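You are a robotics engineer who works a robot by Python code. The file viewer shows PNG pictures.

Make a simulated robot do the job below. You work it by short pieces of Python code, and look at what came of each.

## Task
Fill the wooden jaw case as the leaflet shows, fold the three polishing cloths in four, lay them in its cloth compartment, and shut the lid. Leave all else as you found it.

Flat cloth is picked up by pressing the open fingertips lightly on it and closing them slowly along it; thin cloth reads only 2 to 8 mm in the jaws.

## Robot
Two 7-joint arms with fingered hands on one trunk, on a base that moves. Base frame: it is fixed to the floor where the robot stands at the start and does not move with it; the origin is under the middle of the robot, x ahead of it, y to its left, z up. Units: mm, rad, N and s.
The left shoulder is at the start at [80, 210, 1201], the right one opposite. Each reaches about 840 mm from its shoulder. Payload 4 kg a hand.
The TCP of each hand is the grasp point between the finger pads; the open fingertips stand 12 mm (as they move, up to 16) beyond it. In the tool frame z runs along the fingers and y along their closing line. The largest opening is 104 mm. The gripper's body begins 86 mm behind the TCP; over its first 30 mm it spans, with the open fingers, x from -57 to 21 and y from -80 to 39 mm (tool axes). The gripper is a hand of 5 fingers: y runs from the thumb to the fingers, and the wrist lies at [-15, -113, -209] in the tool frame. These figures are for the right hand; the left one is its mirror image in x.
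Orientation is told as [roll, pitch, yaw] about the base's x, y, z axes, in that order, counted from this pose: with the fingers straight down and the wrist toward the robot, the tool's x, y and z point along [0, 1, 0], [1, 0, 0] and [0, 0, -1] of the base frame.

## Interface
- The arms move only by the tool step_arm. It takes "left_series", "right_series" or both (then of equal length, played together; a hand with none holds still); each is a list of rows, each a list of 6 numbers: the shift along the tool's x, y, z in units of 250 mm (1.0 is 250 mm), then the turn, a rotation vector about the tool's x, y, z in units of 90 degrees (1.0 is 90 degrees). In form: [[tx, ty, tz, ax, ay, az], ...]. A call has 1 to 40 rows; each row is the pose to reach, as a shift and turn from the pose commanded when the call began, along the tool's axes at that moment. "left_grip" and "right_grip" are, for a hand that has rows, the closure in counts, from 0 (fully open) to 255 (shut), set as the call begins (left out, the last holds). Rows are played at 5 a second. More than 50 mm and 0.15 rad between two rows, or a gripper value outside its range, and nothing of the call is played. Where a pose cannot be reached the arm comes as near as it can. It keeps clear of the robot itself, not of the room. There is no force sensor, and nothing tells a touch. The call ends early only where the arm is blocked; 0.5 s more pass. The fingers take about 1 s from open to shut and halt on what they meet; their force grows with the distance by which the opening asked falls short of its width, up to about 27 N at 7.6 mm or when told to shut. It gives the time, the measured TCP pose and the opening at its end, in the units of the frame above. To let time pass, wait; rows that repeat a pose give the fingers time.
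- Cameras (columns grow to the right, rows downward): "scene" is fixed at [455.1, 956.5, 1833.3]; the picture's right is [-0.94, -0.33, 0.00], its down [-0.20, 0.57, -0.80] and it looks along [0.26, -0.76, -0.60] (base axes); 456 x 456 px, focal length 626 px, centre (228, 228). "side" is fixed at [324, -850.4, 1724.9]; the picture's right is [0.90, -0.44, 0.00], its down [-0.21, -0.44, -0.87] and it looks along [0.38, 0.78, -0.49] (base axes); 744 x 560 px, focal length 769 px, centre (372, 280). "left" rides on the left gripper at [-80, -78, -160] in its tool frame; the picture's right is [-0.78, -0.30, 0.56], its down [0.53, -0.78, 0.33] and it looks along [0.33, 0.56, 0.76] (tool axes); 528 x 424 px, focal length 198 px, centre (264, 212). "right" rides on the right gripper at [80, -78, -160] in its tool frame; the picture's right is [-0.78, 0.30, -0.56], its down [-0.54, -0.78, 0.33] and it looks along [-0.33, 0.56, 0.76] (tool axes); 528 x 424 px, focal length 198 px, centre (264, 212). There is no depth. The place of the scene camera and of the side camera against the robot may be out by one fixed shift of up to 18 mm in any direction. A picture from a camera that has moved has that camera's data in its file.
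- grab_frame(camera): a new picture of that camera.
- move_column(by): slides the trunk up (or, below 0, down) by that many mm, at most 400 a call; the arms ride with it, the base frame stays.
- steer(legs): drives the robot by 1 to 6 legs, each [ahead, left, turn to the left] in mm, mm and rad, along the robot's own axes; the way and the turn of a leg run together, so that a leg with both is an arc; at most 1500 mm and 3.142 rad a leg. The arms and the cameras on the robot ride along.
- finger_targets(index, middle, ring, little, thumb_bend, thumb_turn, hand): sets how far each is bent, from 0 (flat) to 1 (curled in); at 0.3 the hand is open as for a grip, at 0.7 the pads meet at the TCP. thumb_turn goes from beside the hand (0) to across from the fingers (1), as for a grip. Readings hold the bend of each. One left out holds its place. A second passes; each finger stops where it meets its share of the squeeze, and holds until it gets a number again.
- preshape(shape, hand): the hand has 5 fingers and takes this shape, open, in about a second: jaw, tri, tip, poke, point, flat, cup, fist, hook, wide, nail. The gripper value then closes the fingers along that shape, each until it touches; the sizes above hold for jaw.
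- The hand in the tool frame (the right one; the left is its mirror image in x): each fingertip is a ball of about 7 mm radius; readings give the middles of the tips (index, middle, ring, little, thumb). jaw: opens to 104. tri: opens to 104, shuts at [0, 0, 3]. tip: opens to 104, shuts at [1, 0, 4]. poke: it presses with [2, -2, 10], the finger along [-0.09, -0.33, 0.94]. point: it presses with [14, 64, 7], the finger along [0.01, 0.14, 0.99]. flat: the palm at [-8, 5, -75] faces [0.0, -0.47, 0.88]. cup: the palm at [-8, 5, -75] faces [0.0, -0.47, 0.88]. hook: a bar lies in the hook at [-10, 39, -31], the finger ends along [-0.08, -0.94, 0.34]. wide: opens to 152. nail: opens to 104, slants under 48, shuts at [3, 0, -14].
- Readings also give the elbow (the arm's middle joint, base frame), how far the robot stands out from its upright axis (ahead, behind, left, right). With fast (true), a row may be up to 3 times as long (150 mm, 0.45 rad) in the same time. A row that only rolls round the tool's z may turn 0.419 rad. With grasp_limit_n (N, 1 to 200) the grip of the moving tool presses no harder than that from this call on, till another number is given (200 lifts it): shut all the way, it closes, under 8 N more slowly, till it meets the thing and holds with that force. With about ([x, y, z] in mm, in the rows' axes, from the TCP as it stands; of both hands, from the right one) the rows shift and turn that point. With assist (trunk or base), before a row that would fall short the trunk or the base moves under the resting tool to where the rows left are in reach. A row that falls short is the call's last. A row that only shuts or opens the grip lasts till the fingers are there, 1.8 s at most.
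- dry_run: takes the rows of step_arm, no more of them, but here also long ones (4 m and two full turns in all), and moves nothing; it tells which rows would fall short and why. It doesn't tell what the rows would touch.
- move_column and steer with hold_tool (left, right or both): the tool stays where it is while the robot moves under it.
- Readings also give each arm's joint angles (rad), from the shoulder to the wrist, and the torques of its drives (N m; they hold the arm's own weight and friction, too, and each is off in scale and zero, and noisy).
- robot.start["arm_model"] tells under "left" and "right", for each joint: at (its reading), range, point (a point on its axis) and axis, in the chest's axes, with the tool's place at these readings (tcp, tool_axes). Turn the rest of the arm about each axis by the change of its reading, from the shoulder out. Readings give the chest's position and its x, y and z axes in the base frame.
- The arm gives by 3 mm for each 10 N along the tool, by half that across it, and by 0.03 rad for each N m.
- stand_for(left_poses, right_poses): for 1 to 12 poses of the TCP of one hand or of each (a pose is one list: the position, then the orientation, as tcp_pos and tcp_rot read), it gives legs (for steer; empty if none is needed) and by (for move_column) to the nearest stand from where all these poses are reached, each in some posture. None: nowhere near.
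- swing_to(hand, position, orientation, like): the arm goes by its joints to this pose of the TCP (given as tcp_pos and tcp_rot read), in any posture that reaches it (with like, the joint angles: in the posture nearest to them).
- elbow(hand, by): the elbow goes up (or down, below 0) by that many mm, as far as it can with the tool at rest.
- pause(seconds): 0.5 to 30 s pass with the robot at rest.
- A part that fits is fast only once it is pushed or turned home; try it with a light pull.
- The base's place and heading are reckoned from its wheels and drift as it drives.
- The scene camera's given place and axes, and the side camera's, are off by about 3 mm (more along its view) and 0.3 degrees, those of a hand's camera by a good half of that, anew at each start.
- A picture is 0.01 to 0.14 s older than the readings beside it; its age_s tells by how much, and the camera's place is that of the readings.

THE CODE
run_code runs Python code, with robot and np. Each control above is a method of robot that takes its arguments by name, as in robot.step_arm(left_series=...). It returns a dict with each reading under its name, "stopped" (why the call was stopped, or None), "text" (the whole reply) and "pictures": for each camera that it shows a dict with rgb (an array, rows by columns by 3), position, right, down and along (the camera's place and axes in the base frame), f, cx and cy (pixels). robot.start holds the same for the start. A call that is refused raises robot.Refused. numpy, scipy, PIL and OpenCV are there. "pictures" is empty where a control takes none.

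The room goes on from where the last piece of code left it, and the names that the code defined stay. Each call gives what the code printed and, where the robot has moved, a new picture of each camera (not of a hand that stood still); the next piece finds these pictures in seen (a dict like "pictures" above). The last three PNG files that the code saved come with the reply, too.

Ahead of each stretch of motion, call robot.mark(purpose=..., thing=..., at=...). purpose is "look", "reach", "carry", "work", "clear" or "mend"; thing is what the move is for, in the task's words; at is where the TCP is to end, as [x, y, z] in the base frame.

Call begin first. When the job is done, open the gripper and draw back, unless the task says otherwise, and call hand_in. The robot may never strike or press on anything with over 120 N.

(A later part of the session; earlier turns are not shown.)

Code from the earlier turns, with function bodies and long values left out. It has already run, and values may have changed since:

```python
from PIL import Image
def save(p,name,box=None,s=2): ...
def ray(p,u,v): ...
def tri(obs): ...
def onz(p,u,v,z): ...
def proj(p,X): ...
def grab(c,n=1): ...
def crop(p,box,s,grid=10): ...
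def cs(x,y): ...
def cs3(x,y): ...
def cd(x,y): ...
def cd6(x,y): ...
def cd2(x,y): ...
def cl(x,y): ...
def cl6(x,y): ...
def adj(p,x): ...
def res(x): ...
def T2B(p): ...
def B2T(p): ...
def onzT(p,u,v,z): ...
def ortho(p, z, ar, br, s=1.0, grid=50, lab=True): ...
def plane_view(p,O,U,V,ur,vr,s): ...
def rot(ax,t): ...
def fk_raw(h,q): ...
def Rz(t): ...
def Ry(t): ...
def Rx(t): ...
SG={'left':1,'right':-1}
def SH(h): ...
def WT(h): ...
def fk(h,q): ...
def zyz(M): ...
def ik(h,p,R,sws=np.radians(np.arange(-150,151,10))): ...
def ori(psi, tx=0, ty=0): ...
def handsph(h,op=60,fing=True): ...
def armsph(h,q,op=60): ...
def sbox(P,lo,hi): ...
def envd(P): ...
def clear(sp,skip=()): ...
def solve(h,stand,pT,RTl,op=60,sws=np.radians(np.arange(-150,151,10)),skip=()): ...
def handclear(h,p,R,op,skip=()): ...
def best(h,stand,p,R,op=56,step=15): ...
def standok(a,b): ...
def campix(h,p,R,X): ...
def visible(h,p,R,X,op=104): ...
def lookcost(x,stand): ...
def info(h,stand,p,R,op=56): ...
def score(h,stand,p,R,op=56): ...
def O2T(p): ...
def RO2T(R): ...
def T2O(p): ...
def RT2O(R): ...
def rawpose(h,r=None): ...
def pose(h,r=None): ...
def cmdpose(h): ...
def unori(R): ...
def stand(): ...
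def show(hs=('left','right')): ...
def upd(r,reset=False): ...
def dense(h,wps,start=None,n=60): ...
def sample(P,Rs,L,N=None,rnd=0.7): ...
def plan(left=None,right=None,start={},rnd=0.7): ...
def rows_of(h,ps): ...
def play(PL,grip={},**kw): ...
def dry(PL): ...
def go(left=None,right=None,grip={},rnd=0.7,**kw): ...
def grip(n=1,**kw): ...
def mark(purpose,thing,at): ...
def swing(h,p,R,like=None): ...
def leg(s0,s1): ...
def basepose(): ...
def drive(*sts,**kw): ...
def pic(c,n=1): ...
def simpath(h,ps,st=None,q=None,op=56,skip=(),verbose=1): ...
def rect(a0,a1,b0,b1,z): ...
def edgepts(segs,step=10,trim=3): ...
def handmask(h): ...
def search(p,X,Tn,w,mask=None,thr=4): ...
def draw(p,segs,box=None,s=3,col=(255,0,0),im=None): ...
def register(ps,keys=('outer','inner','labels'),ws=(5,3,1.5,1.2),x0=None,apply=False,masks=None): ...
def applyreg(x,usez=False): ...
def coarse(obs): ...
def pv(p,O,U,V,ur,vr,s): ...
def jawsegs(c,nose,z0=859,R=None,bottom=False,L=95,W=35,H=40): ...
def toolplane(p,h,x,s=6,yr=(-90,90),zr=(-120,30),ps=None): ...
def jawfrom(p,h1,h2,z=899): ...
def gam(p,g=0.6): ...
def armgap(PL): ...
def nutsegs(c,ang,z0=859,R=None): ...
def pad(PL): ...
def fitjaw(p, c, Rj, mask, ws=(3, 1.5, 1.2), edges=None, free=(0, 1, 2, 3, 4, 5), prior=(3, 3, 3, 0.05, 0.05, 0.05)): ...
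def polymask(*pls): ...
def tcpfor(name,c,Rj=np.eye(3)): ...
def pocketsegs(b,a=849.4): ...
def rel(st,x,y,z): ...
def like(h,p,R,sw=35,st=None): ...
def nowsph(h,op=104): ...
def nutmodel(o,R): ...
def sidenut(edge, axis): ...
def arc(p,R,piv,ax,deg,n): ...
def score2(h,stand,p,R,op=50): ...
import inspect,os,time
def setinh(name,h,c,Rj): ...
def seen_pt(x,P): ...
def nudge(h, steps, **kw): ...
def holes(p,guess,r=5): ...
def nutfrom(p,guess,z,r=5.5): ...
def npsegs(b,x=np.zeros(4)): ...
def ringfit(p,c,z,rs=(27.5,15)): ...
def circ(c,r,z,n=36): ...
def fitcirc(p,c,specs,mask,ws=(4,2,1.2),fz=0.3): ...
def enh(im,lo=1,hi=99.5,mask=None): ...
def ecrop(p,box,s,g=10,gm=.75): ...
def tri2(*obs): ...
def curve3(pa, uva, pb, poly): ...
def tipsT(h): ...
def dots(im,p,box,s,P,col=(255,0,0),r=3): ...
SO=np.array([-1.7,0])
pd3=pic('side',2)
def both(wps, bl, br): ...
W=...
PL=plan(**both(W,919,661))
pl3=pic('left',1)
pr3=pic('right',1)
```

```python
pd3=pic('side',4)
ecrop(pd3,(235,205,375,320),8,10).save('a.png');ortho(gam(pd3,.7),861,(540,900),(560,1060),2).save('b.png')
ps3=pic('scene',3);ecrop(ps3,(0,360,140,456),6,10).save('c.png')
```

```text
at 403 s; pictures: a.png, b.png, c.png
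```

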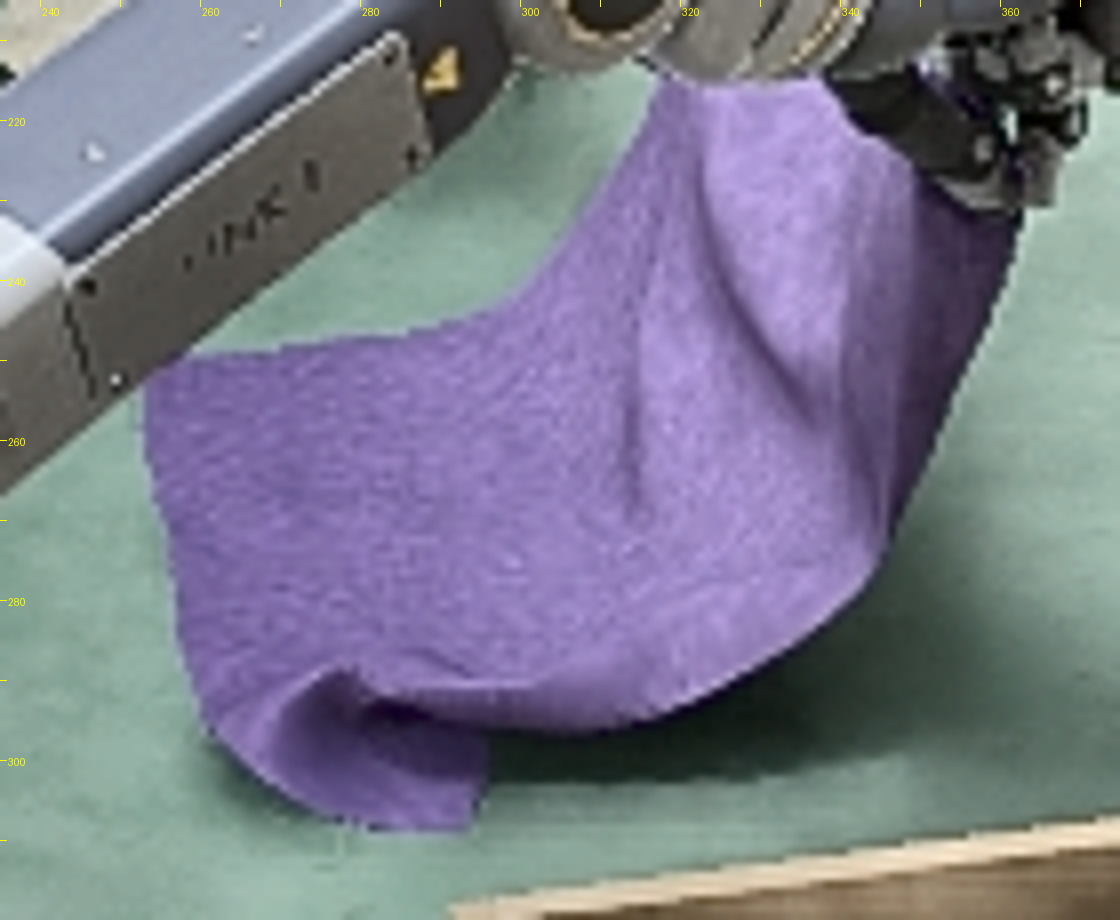

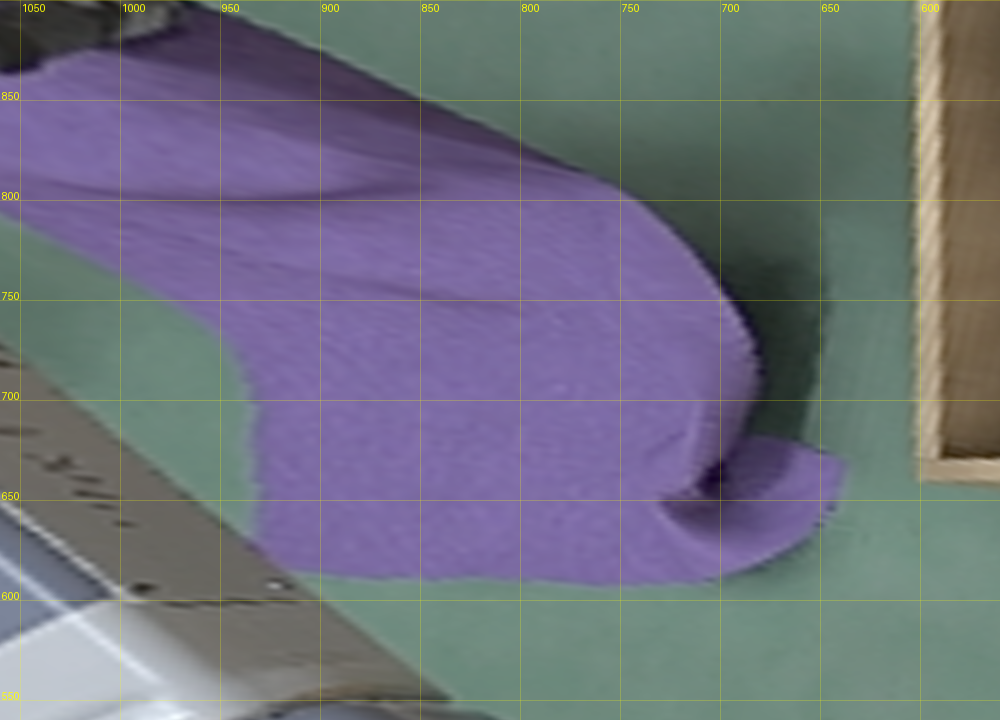

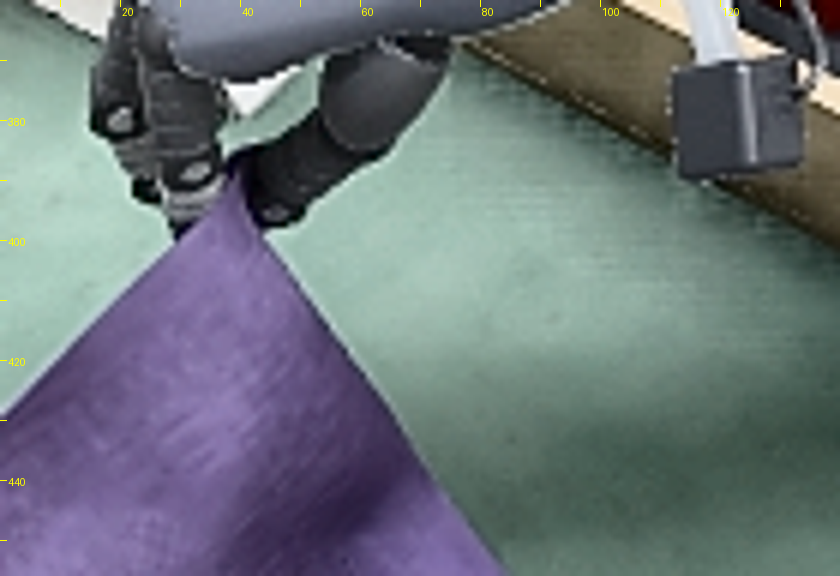

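```python
mark('work','purple cloth',(945,919,990))
play(plan(**both([(880,1022,36,-28,.5),(945,990,35,-32,.5)],919,661)));show();time.sleep(1)
pd3=pic('side',2)
ecrop(pd3,(255,205,415,320),7,10).save('a.png');ortho(gam(pd3,.7),861,(600,1000),(560,1060),2).save('b.png')
```

```text
left joints allow a turn about the tool's z of: [0.698, 0.0] | right joints allow a turn about the tool's z of: [0.0, -0.873]
t 406.5 stopped None stand [ 201.9  788.3   -0.2 1220.6]
left [945.8 920.1 986.3] [-35.1 -31.9   0.1] open 0.0 tri q [0.51, 1.066, -1.004, 0.935, 1.489, -0.583, -0.71] elb [ 495. 1137. 1066.]
right [944.9 662.5 990.7] [ 35.  -31.9  -0.3] open 0.0 tri q [0.499, 1.087, -1.037, 0.941, 1.489, -0.564, -0.674] elb [ 497.  438. 1072.]
at 407 s; pictures: scene, right, left, side, a.png, b.png
```

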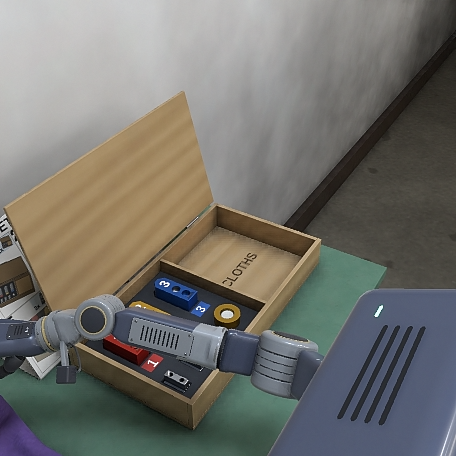

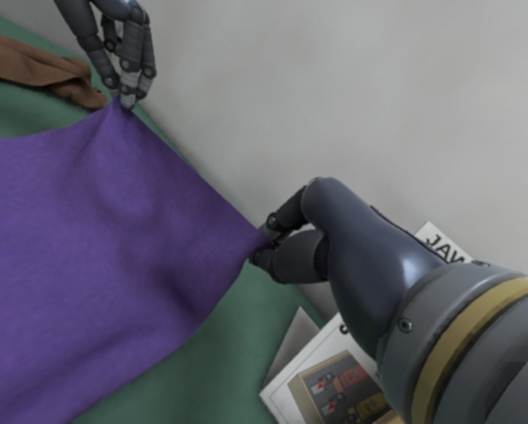

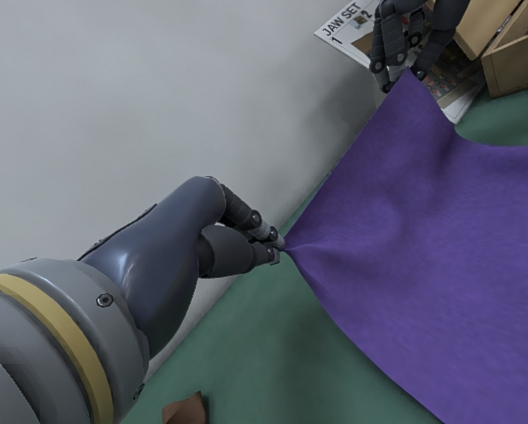

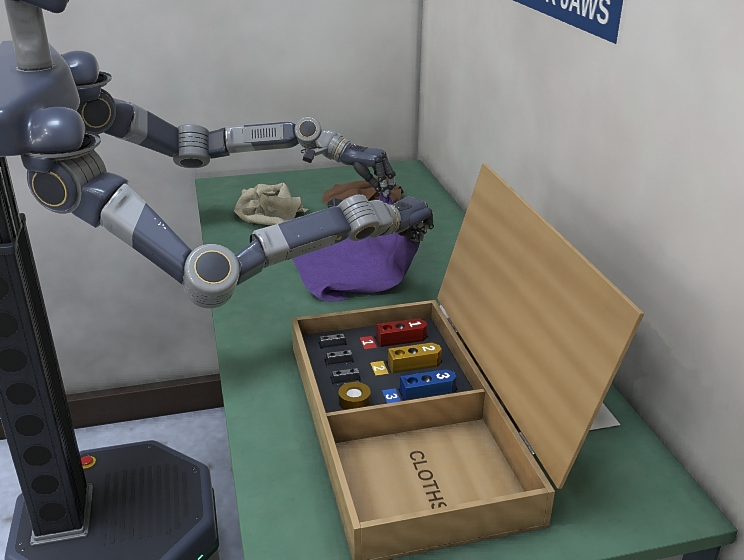

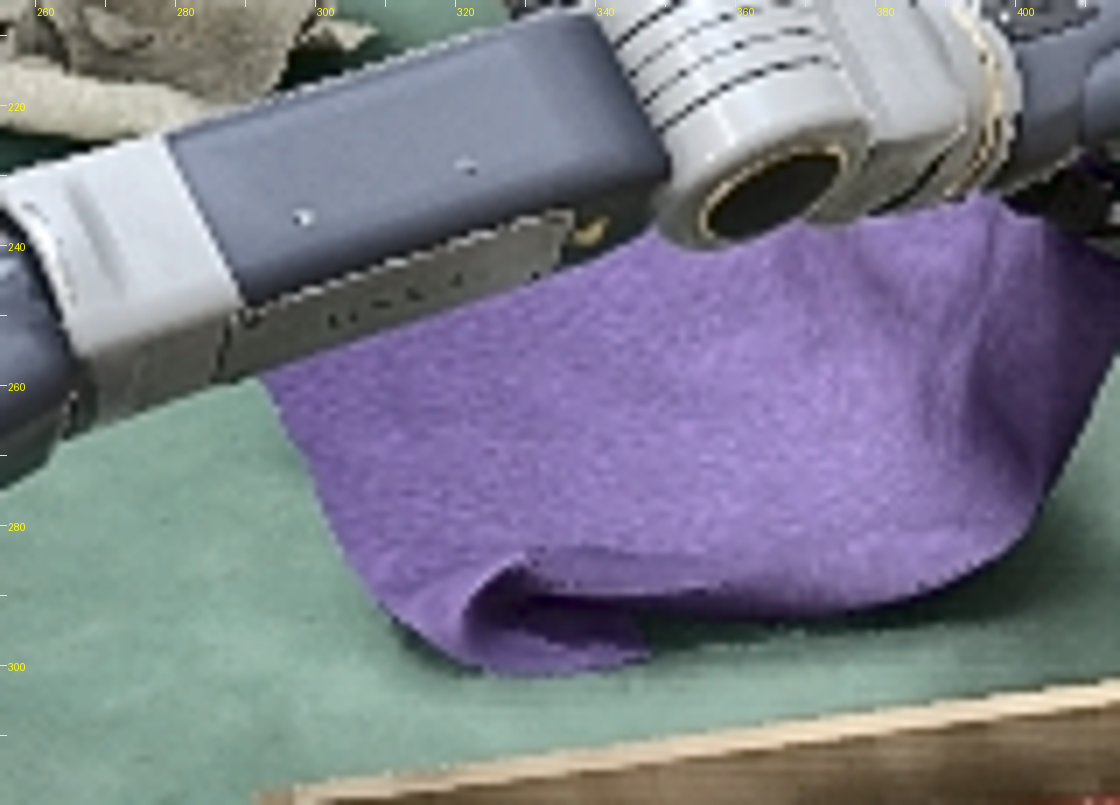

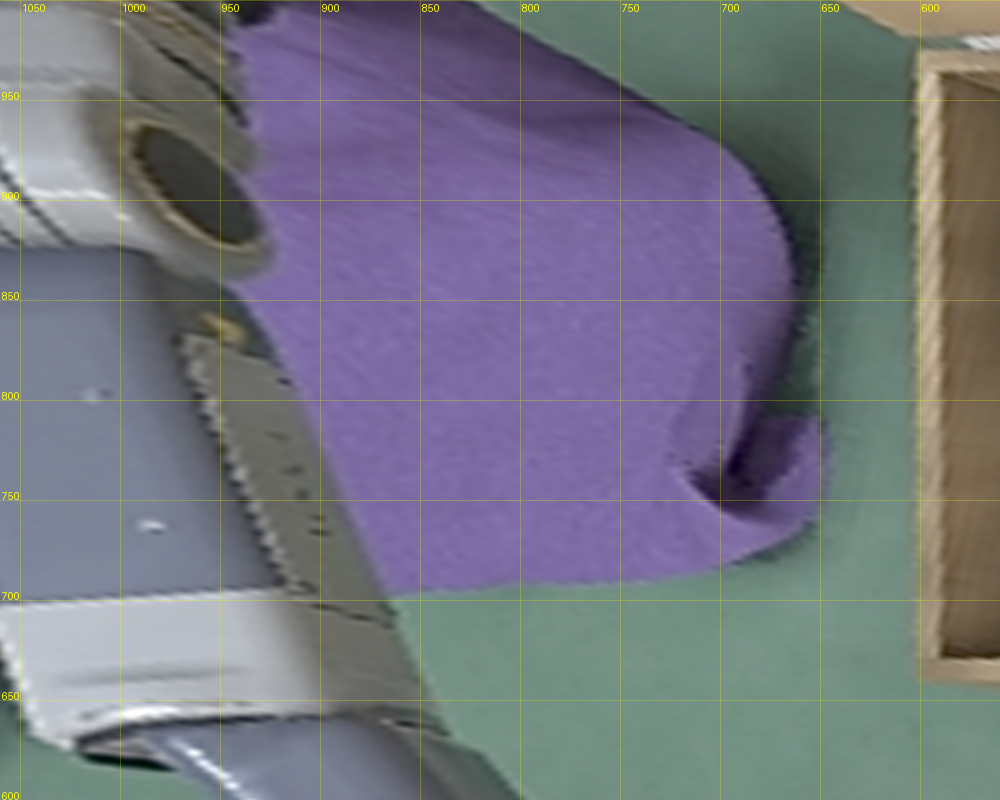

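```python
W=[(930,1090,35,-35,.7),(955,1195,35,-40,.7)]
PL=plan(**both(W,919,661))
for h in SG:simpath(h,PL[h],op=5)
mark('mend','purple cloth',(955,919,1195))
play(PL);show();time.sleep(2)
pl3=pic('left',1);pr3=pic('right',1);pd3=pic('side',1)
ecrop(pd3,(330,90,480,310),4,20).save('a.png')
```

```text
left rows 9 clear (124.8, 'table', 6, 0) margin (0.79, 2, 8) end sw 51 [ 0.51  1.38 -0.9   1.    1.48 -0.71 -0.44]
right rows 9 clear (98.3, 'lid', 22, 0) margin (0.79, 2, 8) end sw 51 [ 0.5   1.38 -0.9   1.    1.47 -0.71 -0.43]
left joints allow a turn about the tool's z of: [0.873, -0.175] | right joints allow a turn about the tool's z of: [0.0, -0.873]
t 408.9 stopped None stand [ 202.1  788.4   -0.2 1220.3]
left [ 955.   920.3 1190.2] [-35.  -39.7   0.1] open 0.0 tri q [0.522, 1.381, -0.918, 1.005, 1.487, -0.709, -0.442] elb [ 524. 1156. 1153.]
right [ 955.7  662.4 1197.7] [ 34.7 -40.   -0.1] open 0.0 tri q [0.508, 1.412, -0.96, 0.998, 1.499, -0.677, -0.405] elb [ 527.  419. 1160.]
at 412 s; pictures: scene, right, left, side, a.png
```

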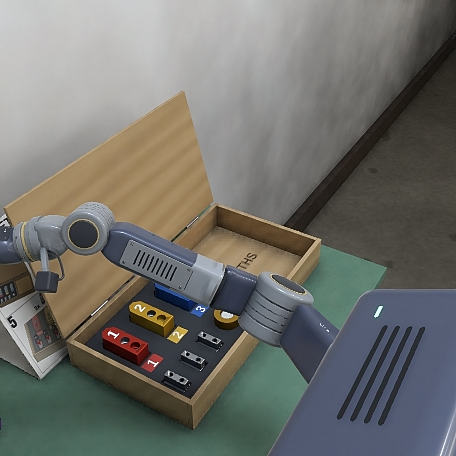

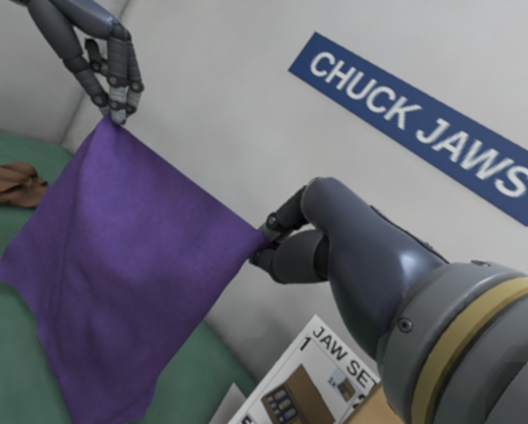

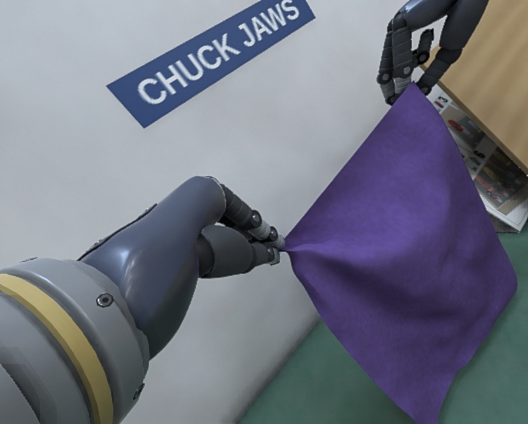

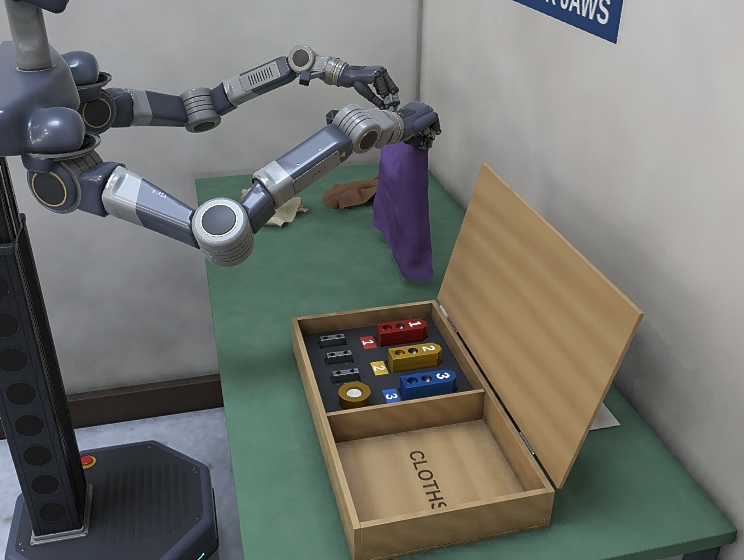

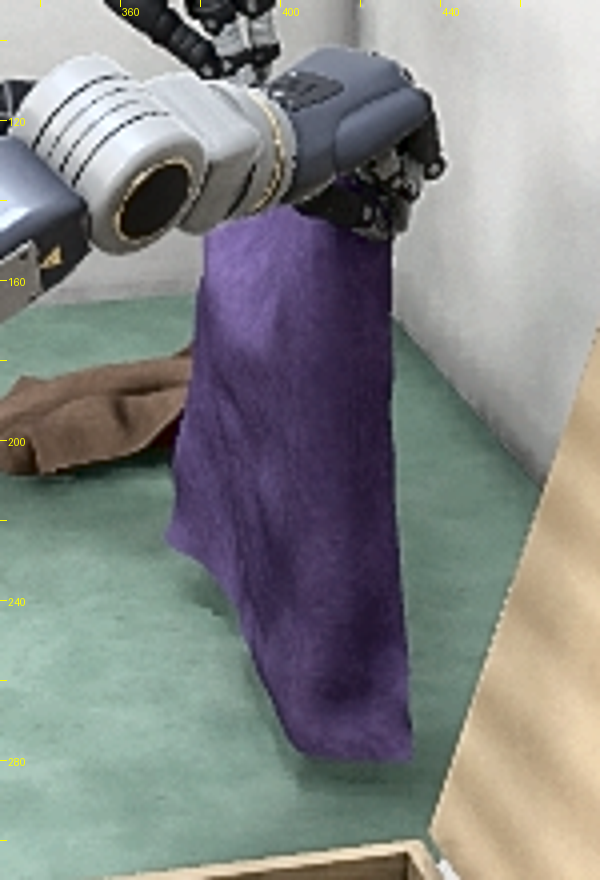

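```python
W=[(940,1160,35,-38,.45),(855,1138,35,-32,.45),(745,1062,38,-25,.5),(645,975,42,-18,.5),(600,940,45,-12,.45)]
PL=plan(**both(W,919,661))
for h in SG:simpath(h,PL[h],op=5)
mark('work','purple cloth',(600,919,940))
play(PL);show();time.sleep(1)
pl3=pic('left',2);pr3=pic('right',2);pd3=pic('side',2)
ortho(gam(pd3,.7),861,(560,960),(560,1060),2).save('a.png');ortho(gam(pl3,.7),861,(560,960),(560,1060),2).save('b.png');ortho(gam(pr3,.7),861,(560,960),(560,1060),2).save('c.png')
```

```text
left rows 23 clear (69.1, 'table', 6, 22) margin (0.39, 1, 22) end sw 51 [ 1.48  0.8  -1.7   2.18  0.98 -1.05 -0.17]
right rows 23 clear (69.1, 'table', 6, 22) margin (0.39, 4, 22) end sw 54 [ 1.44  0.84 -1.72  2.17  0.98 -1.01 -0.12]
left joints allow a turn about the tool's z of: [3.491, -1.571] | right joints allow a turn about the tool's z of: [1.396, -3.665]
t 416.9 stopped None stand [ 199.4  788.    -0.2 1220.8]
left [599.7 916.7 938.5] [-45.  -12.   -0.4] open 0.0 tri q [1.45, 0.876, -1.728, 2.164, 1.0, -0.981, -0.119] elb [ 286. 1228. 1031.]
right [600.  662.3 945.2] [ 44.9 -12.1  -0.3] open 0.0 tri q [1.403, 0.937, -1.733, 2.176, 0.983, -0.944, -0.04] elb [ 299.  336. 1046.]
at 417 s; pictures: scene, right, left, side, a.png, b.png, c.png
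```

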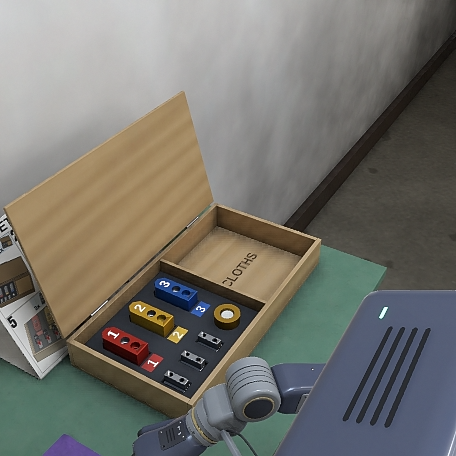

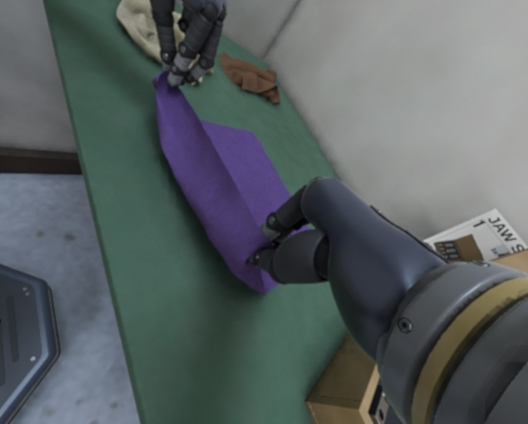

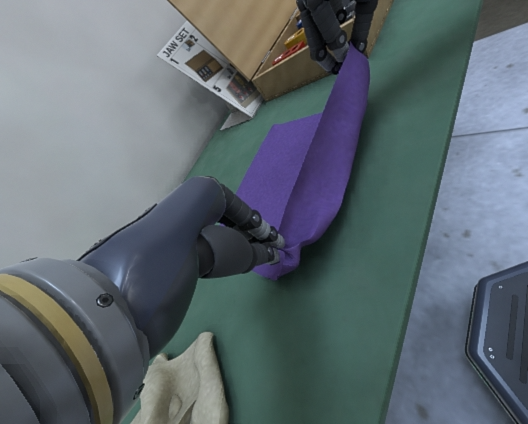

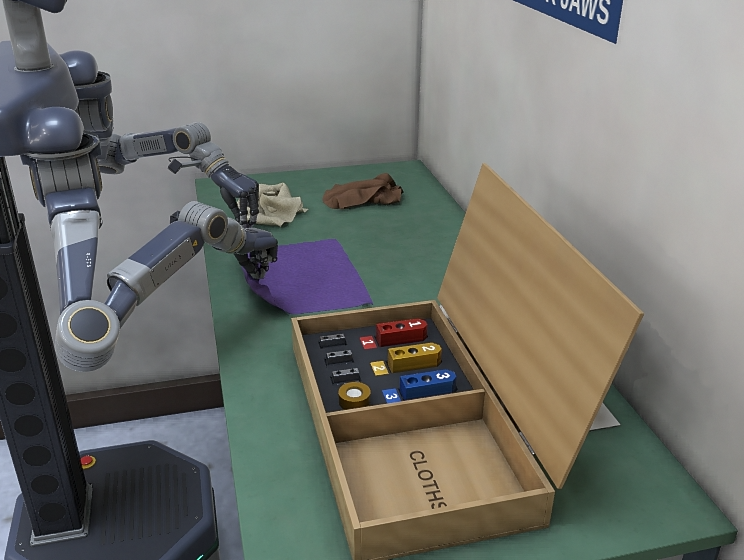

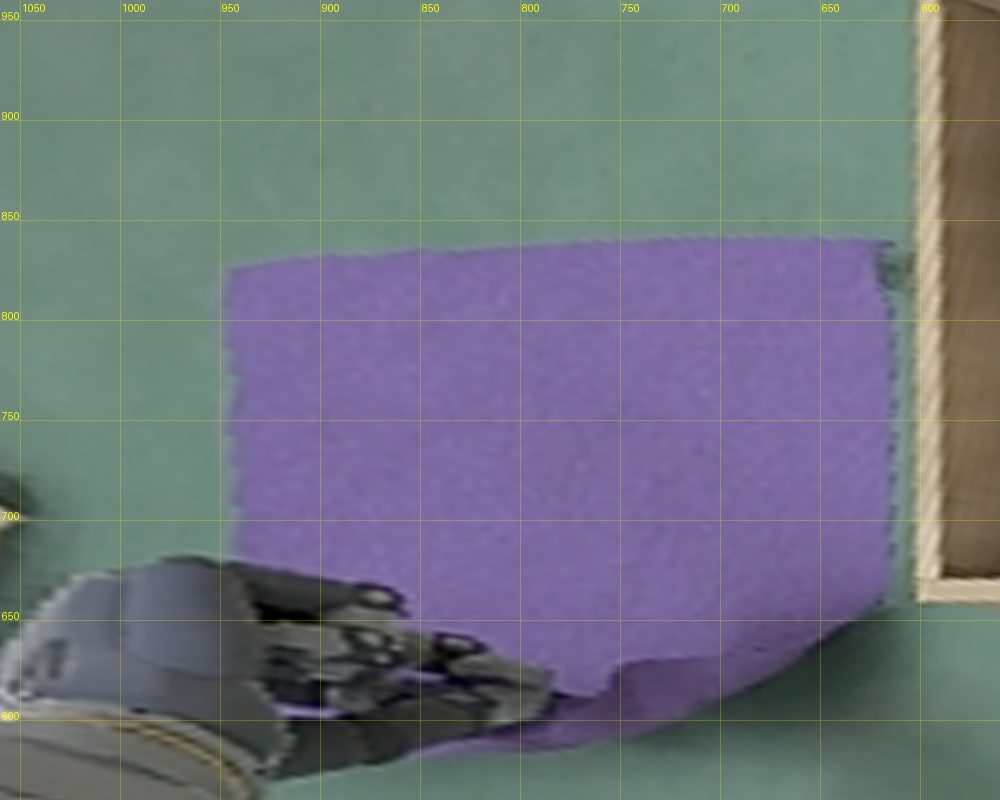

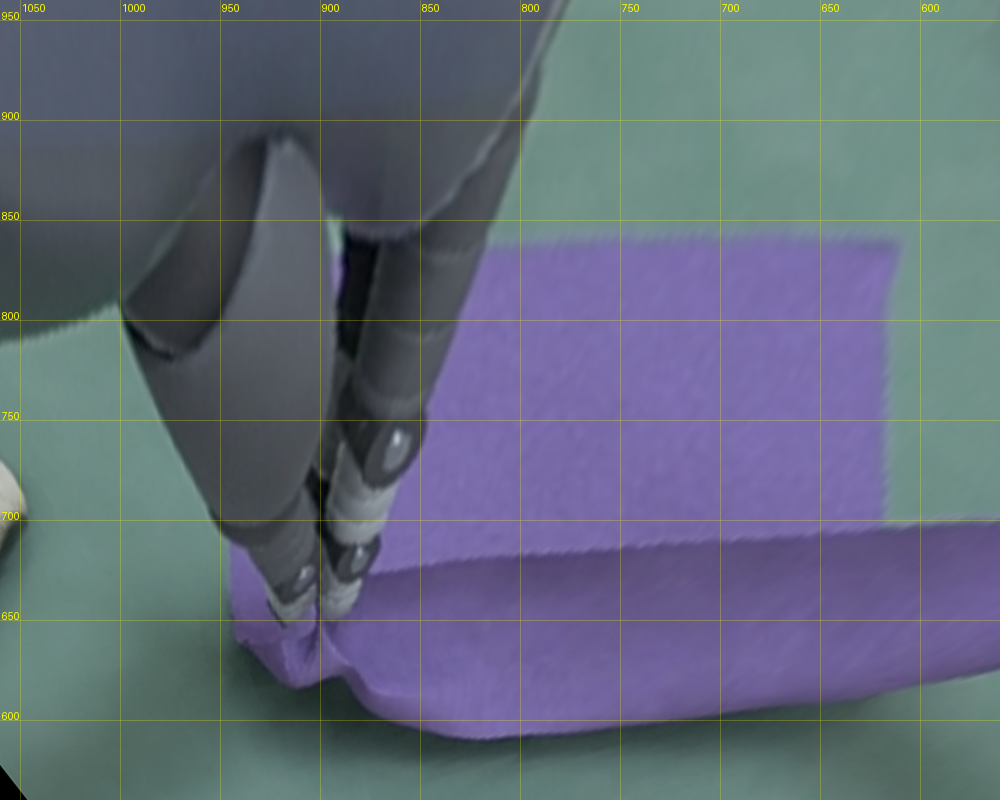

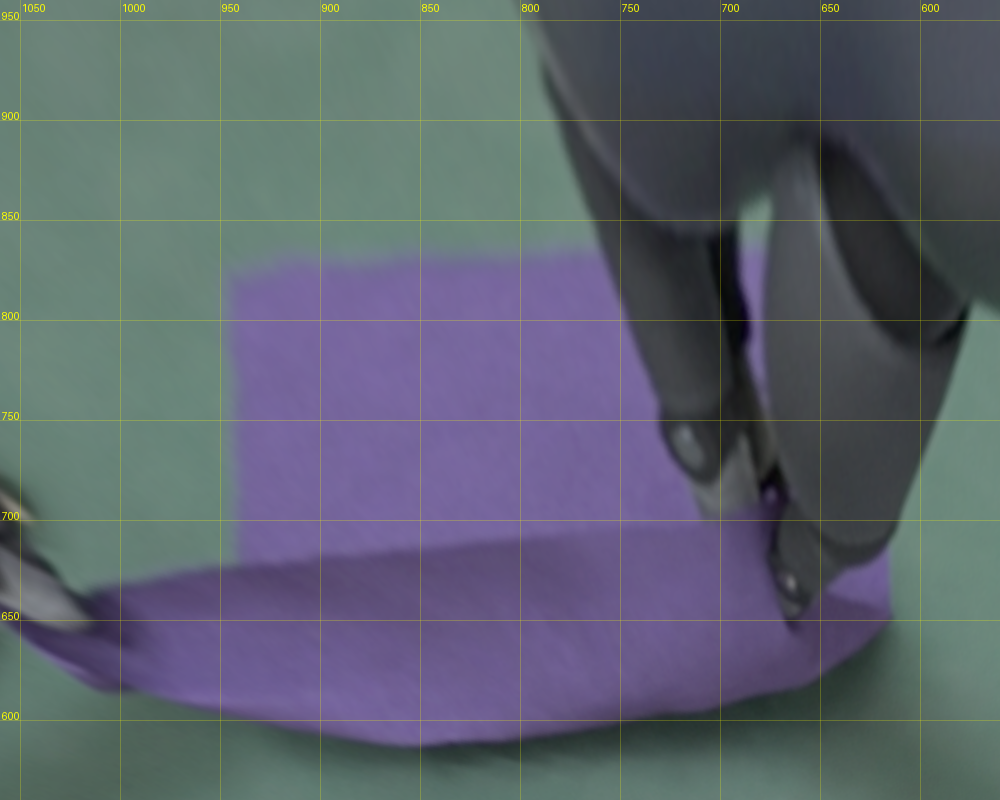

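```python
ecrop(pl3,(230,200,340,295),9,10).save('a.png');ecrop(pr3,(135,45,215,145),9,10).save('b.png')
im=Image.new('RGB',(1300,700));im.paste(ecrop(pl3,(310,20,390,110),7.5,10),(0,0));im.paste(ecrop(pr3,(220,210,310,300),7.5,10),(620,0));im.save('c.png')
print(tipsT('left')[[0,1,4]].round(),tipsT('right')[[0,1,4]].round())
```

```text
[[595. 907. 935.]
 [609. 919. 935.]
 [597. 919. 933.]] [[594. 669. 942.]
 [607. 656. 942.]
 [598. 659. 941.]]
at 417 s; pictures: a.png, b.png, c.png
```

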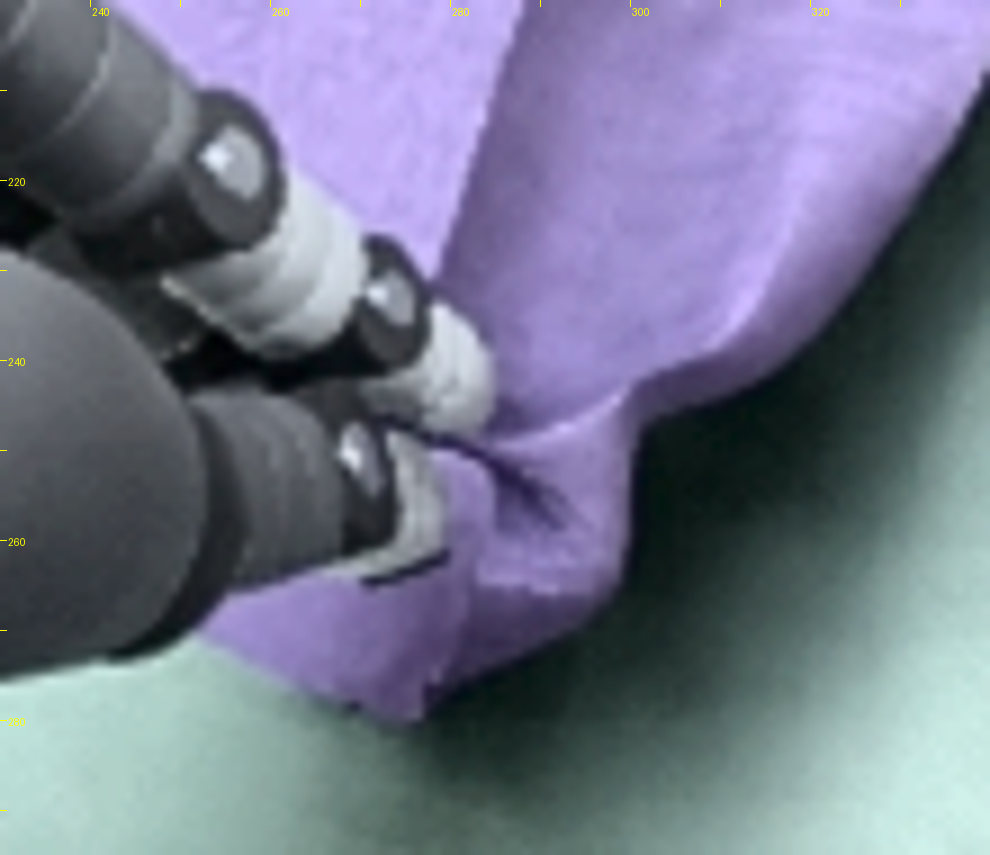

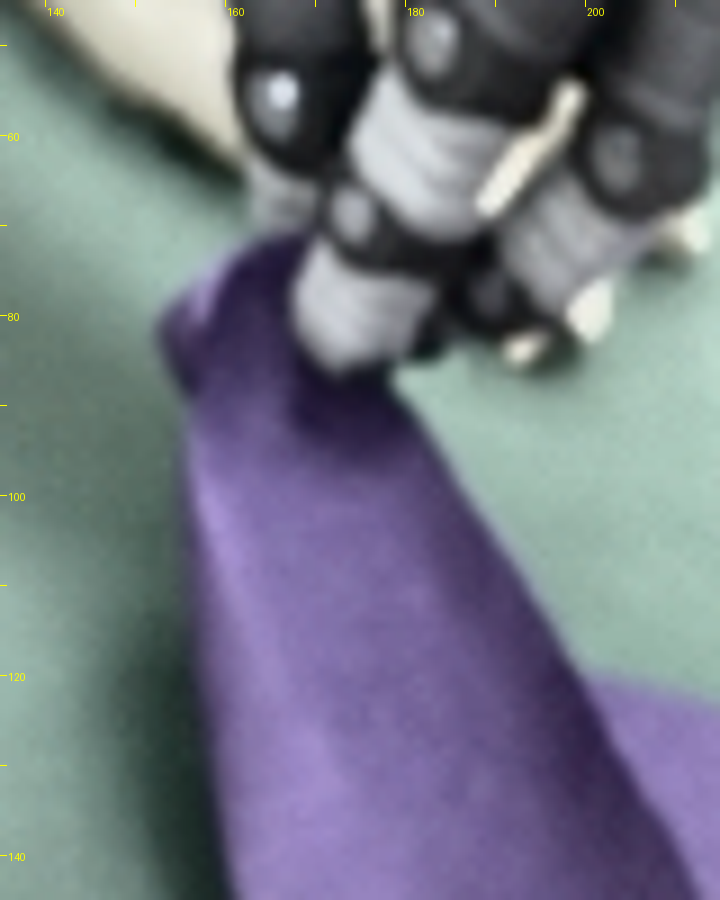

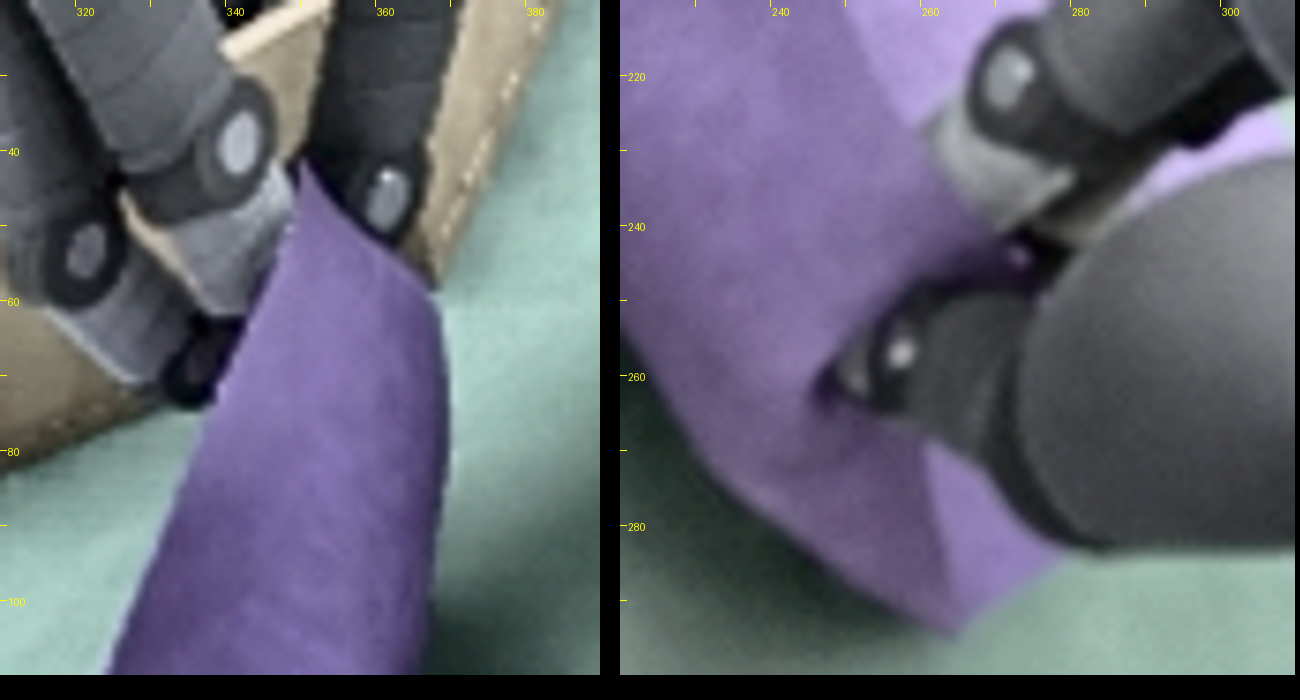

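```python
mark('work','purple cloth',(810,919,885))
PL=plan(left=[((650,919,972),ori(-43,-8),.5),((728,920,975),ori(-40,-3),.5),((785,921,932),ori(-38,0),.5),((808,922,890),ori(-38,0),.4)],
        right=[((655,659,970),ori(43,-8),.5),((736,657,972),ori(40,-3),.5),((795,655,930),ori(38,0),.5),((820,654,887),ori(38,0),.4)])
for h in SG:simpath(h,PL[h],op=5)
play(PL);show();time.sleep(1)
pl3=pic('left',2);pr3=pic('right',2);pd3=pic('side',2)
ortho(gam(pd3,.7),863,(600,900),(560,1020),2.2).save('a.png');ecrop(pl3,(200,20,528,424),2.6,20).save('b.png');ecrop(pr3,(0,20,328,424),2.6,20).save('c.png')
```

```text
left rows 15 clear (20.0, 'table', 3, 14) margin (0.41, 4, 0) end sw 57 [ 0.63  1.02 -1.24  1.25  1.06 -1.03 -0.19]
right rows 15 clear (17.0, 'table', 3, 14) margin (0.42, 4, 0) end sw 60 [ 0.59  1.07 -1.27  1.17  1.12 -0.99 -0.21]
left joints allow a turn about the tool's z of: [1.222, -2.618] | right joints allow a turn about the tool's z of: [2.443, -1.047]
t 420.5 stopped None stand [ 202.4  788.5   -0.2 1219.1]
left [806.7 921.6 887.2] [-38.3  -0.1  -0.2] open 0.0 tri q [0.66, 1.094, -1.365, 1.262, 1.145, -0.96, -0.148] elb [ 475. 1172. 1079.]
right [819.8 656.9 887.2] [38.1  0.1 -0.2] open 0.0 tri q [0.609, 1.134, -1.386, 1.19, 1.189, -0.925, -0.159] elb [ 485.  404. 1089.]
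at 420 s; pictures: scene, right, left, side, a.png, b.png, c.png
```

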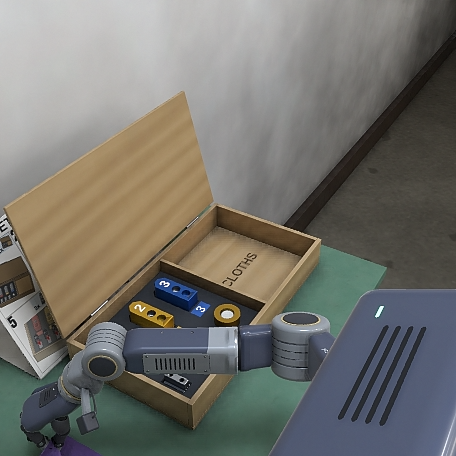

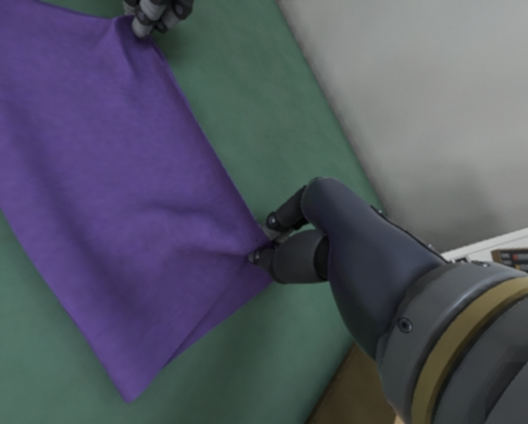

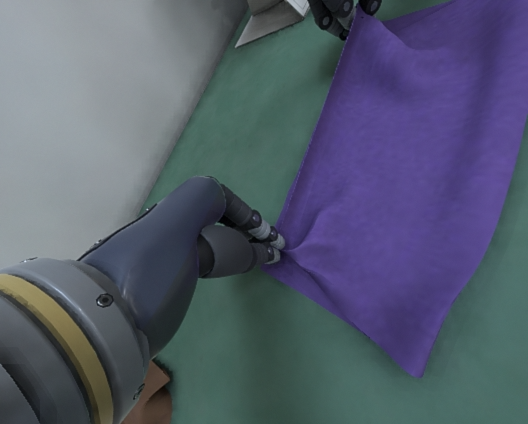

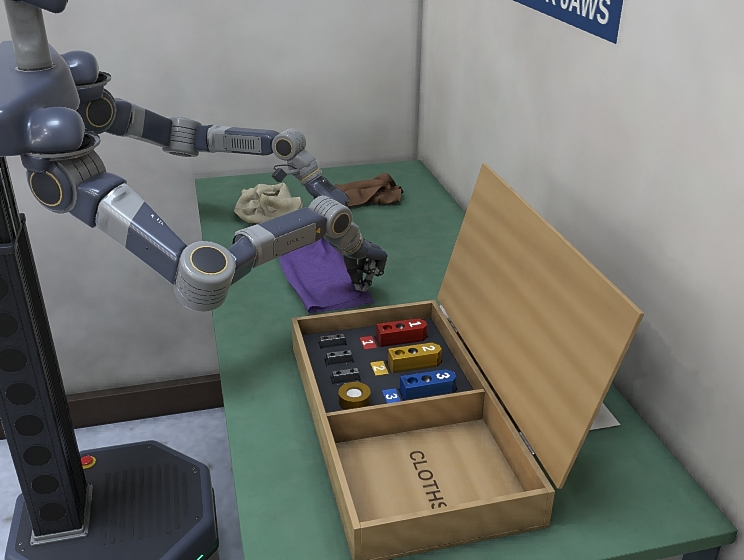

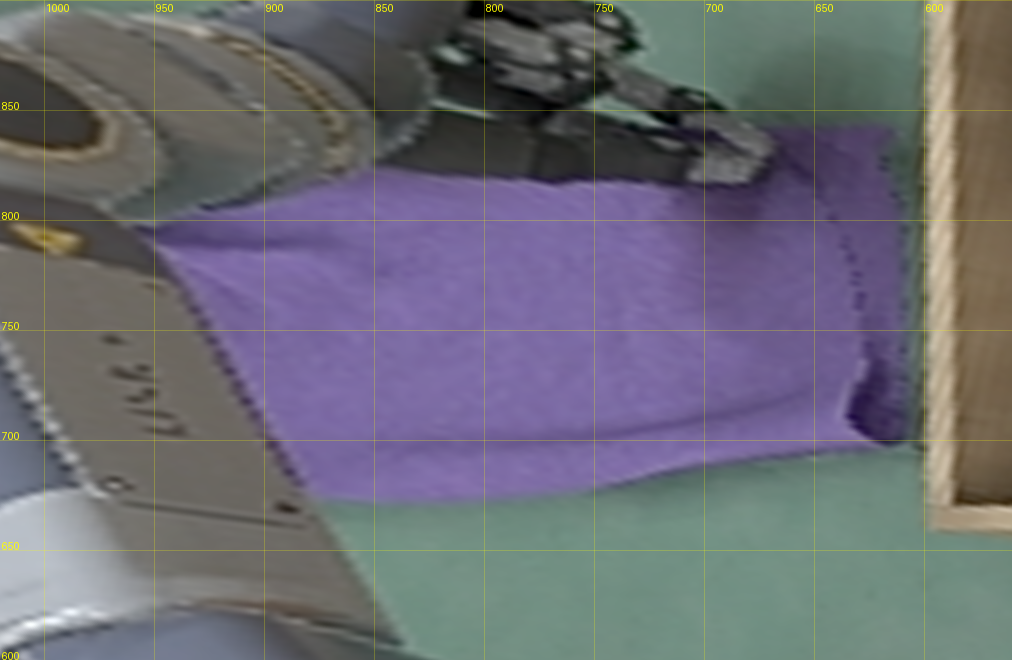

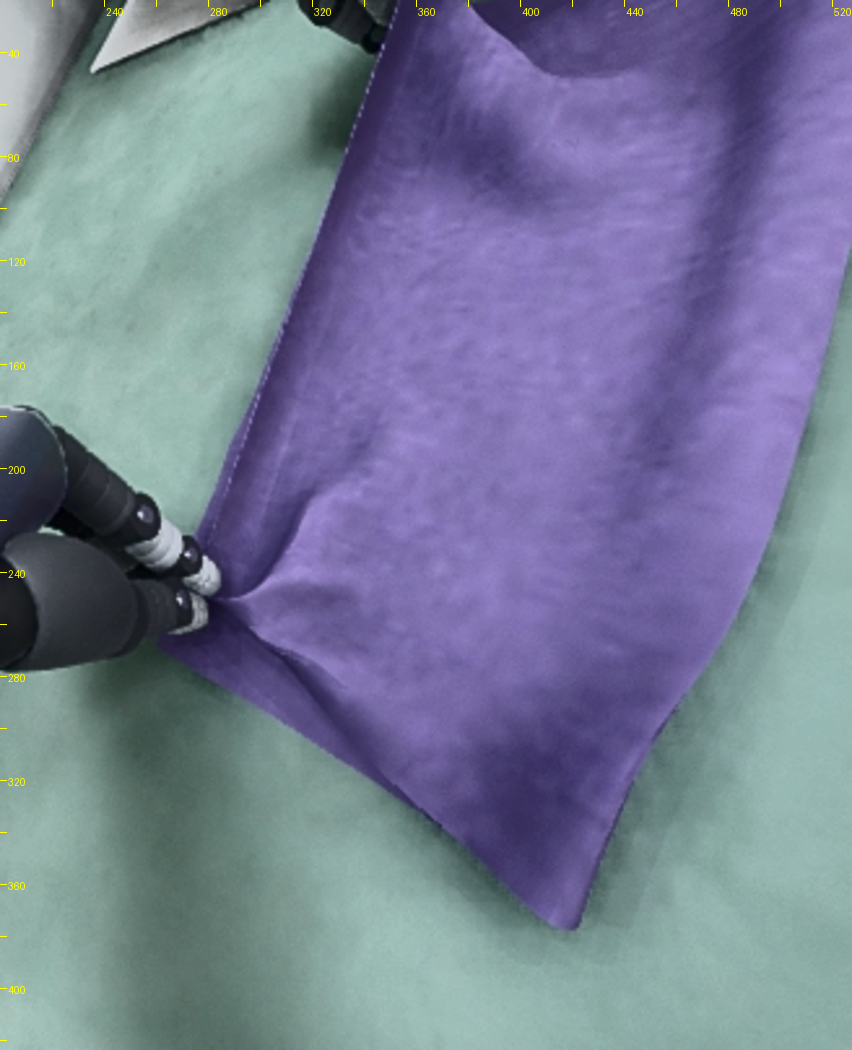

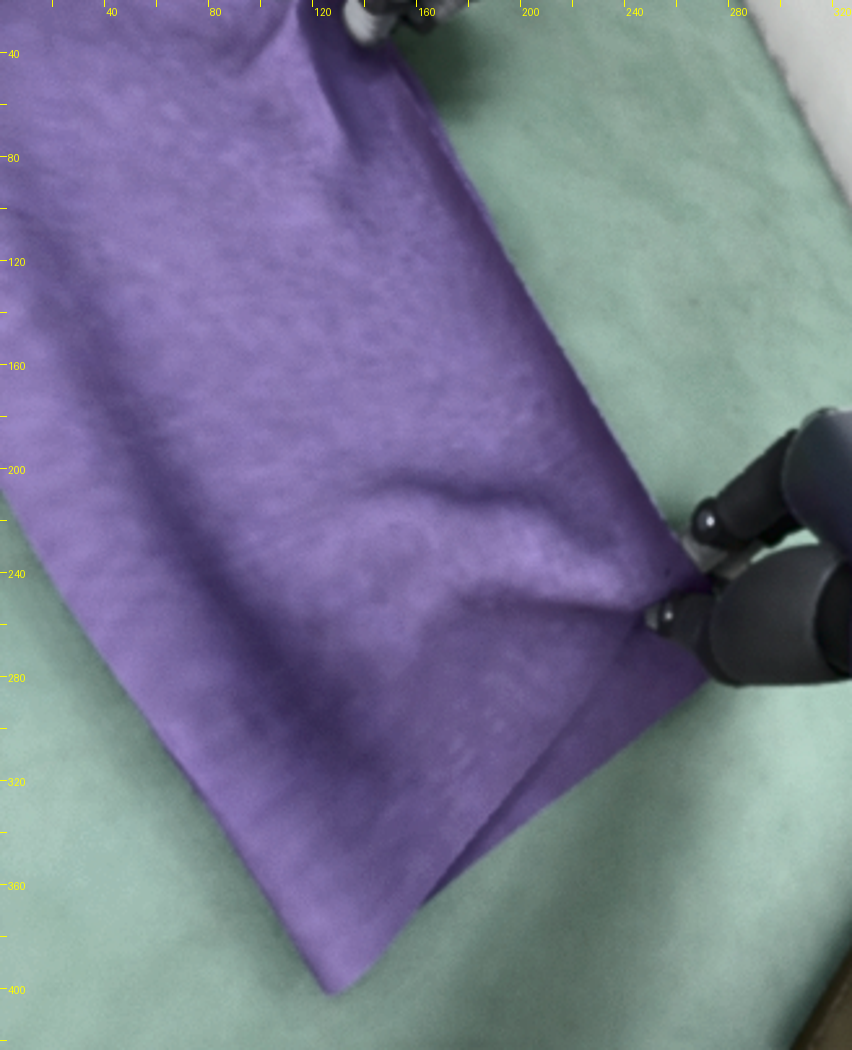

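```python
pl_,Rl=cmdpose('left');pr_,Rr=cmdpose('right')
go(left=[(pl_+[0,0,-8],Rl,.25)],right=[(pr_+[0,-3,-7],Rr,.25)])
mark('clear','purple cloth',(815,940,985))
grip(left=170,right=170,n=2)
pl_,Rl=cmdpose('left');pr_,Rr=cmdpose('right')
go(left=[(pl_+[4,4,30],Rl,.35),((800,945,985),ori(-45),.7)],right=[(pr_+[4,-4,30],Rr,.35),((810,630,985),ori(45),.7)])
time.sleep(1)
pl3=pic('left',2);pr3=pic('right',2);pd3=pic('side',2)
ortho(gam(pl3,.7),865,(620,900),(560,1000),2.3).save('a.png');ortho(gam(pr3,.7),865,(620,900),(560,1000),2.3).save('b.png')
```

```text
left joints allow a turn about the tool's z of: [1.222, -2.443] | right joints allow a turn about the tool's z of: [2.443, -1.047]
t 421.2 stopped None stand [ 202.6  788.6   -0.2 1219.1]
left [806.4 920.7 878.7] [-38.4  -0.   -0.1] open 0.0 tri q [0.654, 1.077, -1.368, 1.244, 1.138, -0.944, -0.162] elb [ 476. 1172. 1075.]
right [819.5 652.2 880.9] [38.1  0.1 -0.2] open 0.0 tri q [0.614, 1.122, -1.388, 1.18, 1.189, -0.916, -0.178] elb [ 482.  404. 1086.]
left joints allow a turn about the tool's z of: [1.222, -2.443] | right joints allow a turn about the tool's z of: [2.443, -1.047]
t 422.4 stopped None stand [ 202.6  788.6   -0.2 1219.1]
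left [806.6 921.1 878.8] [-38.2   0.1   0. ] open 34.0 tri q [0.654, 1.079, -1.368, 1.244, 1.138, -0.946, -0.161] elb [ 479. 1172. 1074.]
right [819.5 651.7 881.1] [38.1  0.1 -0.2] open 35.6 tri q [0.614, 1.122, -1.388, 1.18, 1.19, -0.916, -0.178] elb [ 482.  404. 1086.]
left joints allow a turn about the tool's z of: [1.396, -2.967] | right joints allow a turn about the tool's z of: [2.793, -1.222]
t 424.3 stopped None stand [ 202.7  788.8   -0.2 1219. ]
left [797.6 946.3 983. ] [-45.2  -0.1   0.1] open 34.0 tri q [0.714, 1.253, -1.244, 1.328, 1.347, -1.166, -0.286] elb [ 481. 1198. 1121.]
right [810.6 632.5 984.8] [44.6 -0.1 -0.3] open 35.5 tri q [0.672, 1.292, -1.267, 1.264, 1.377, -1.136, -0.295] elb [ 490.  381. 1133.]
at 424 s; pictures: scene, right, left, side, a.png, b.png
```

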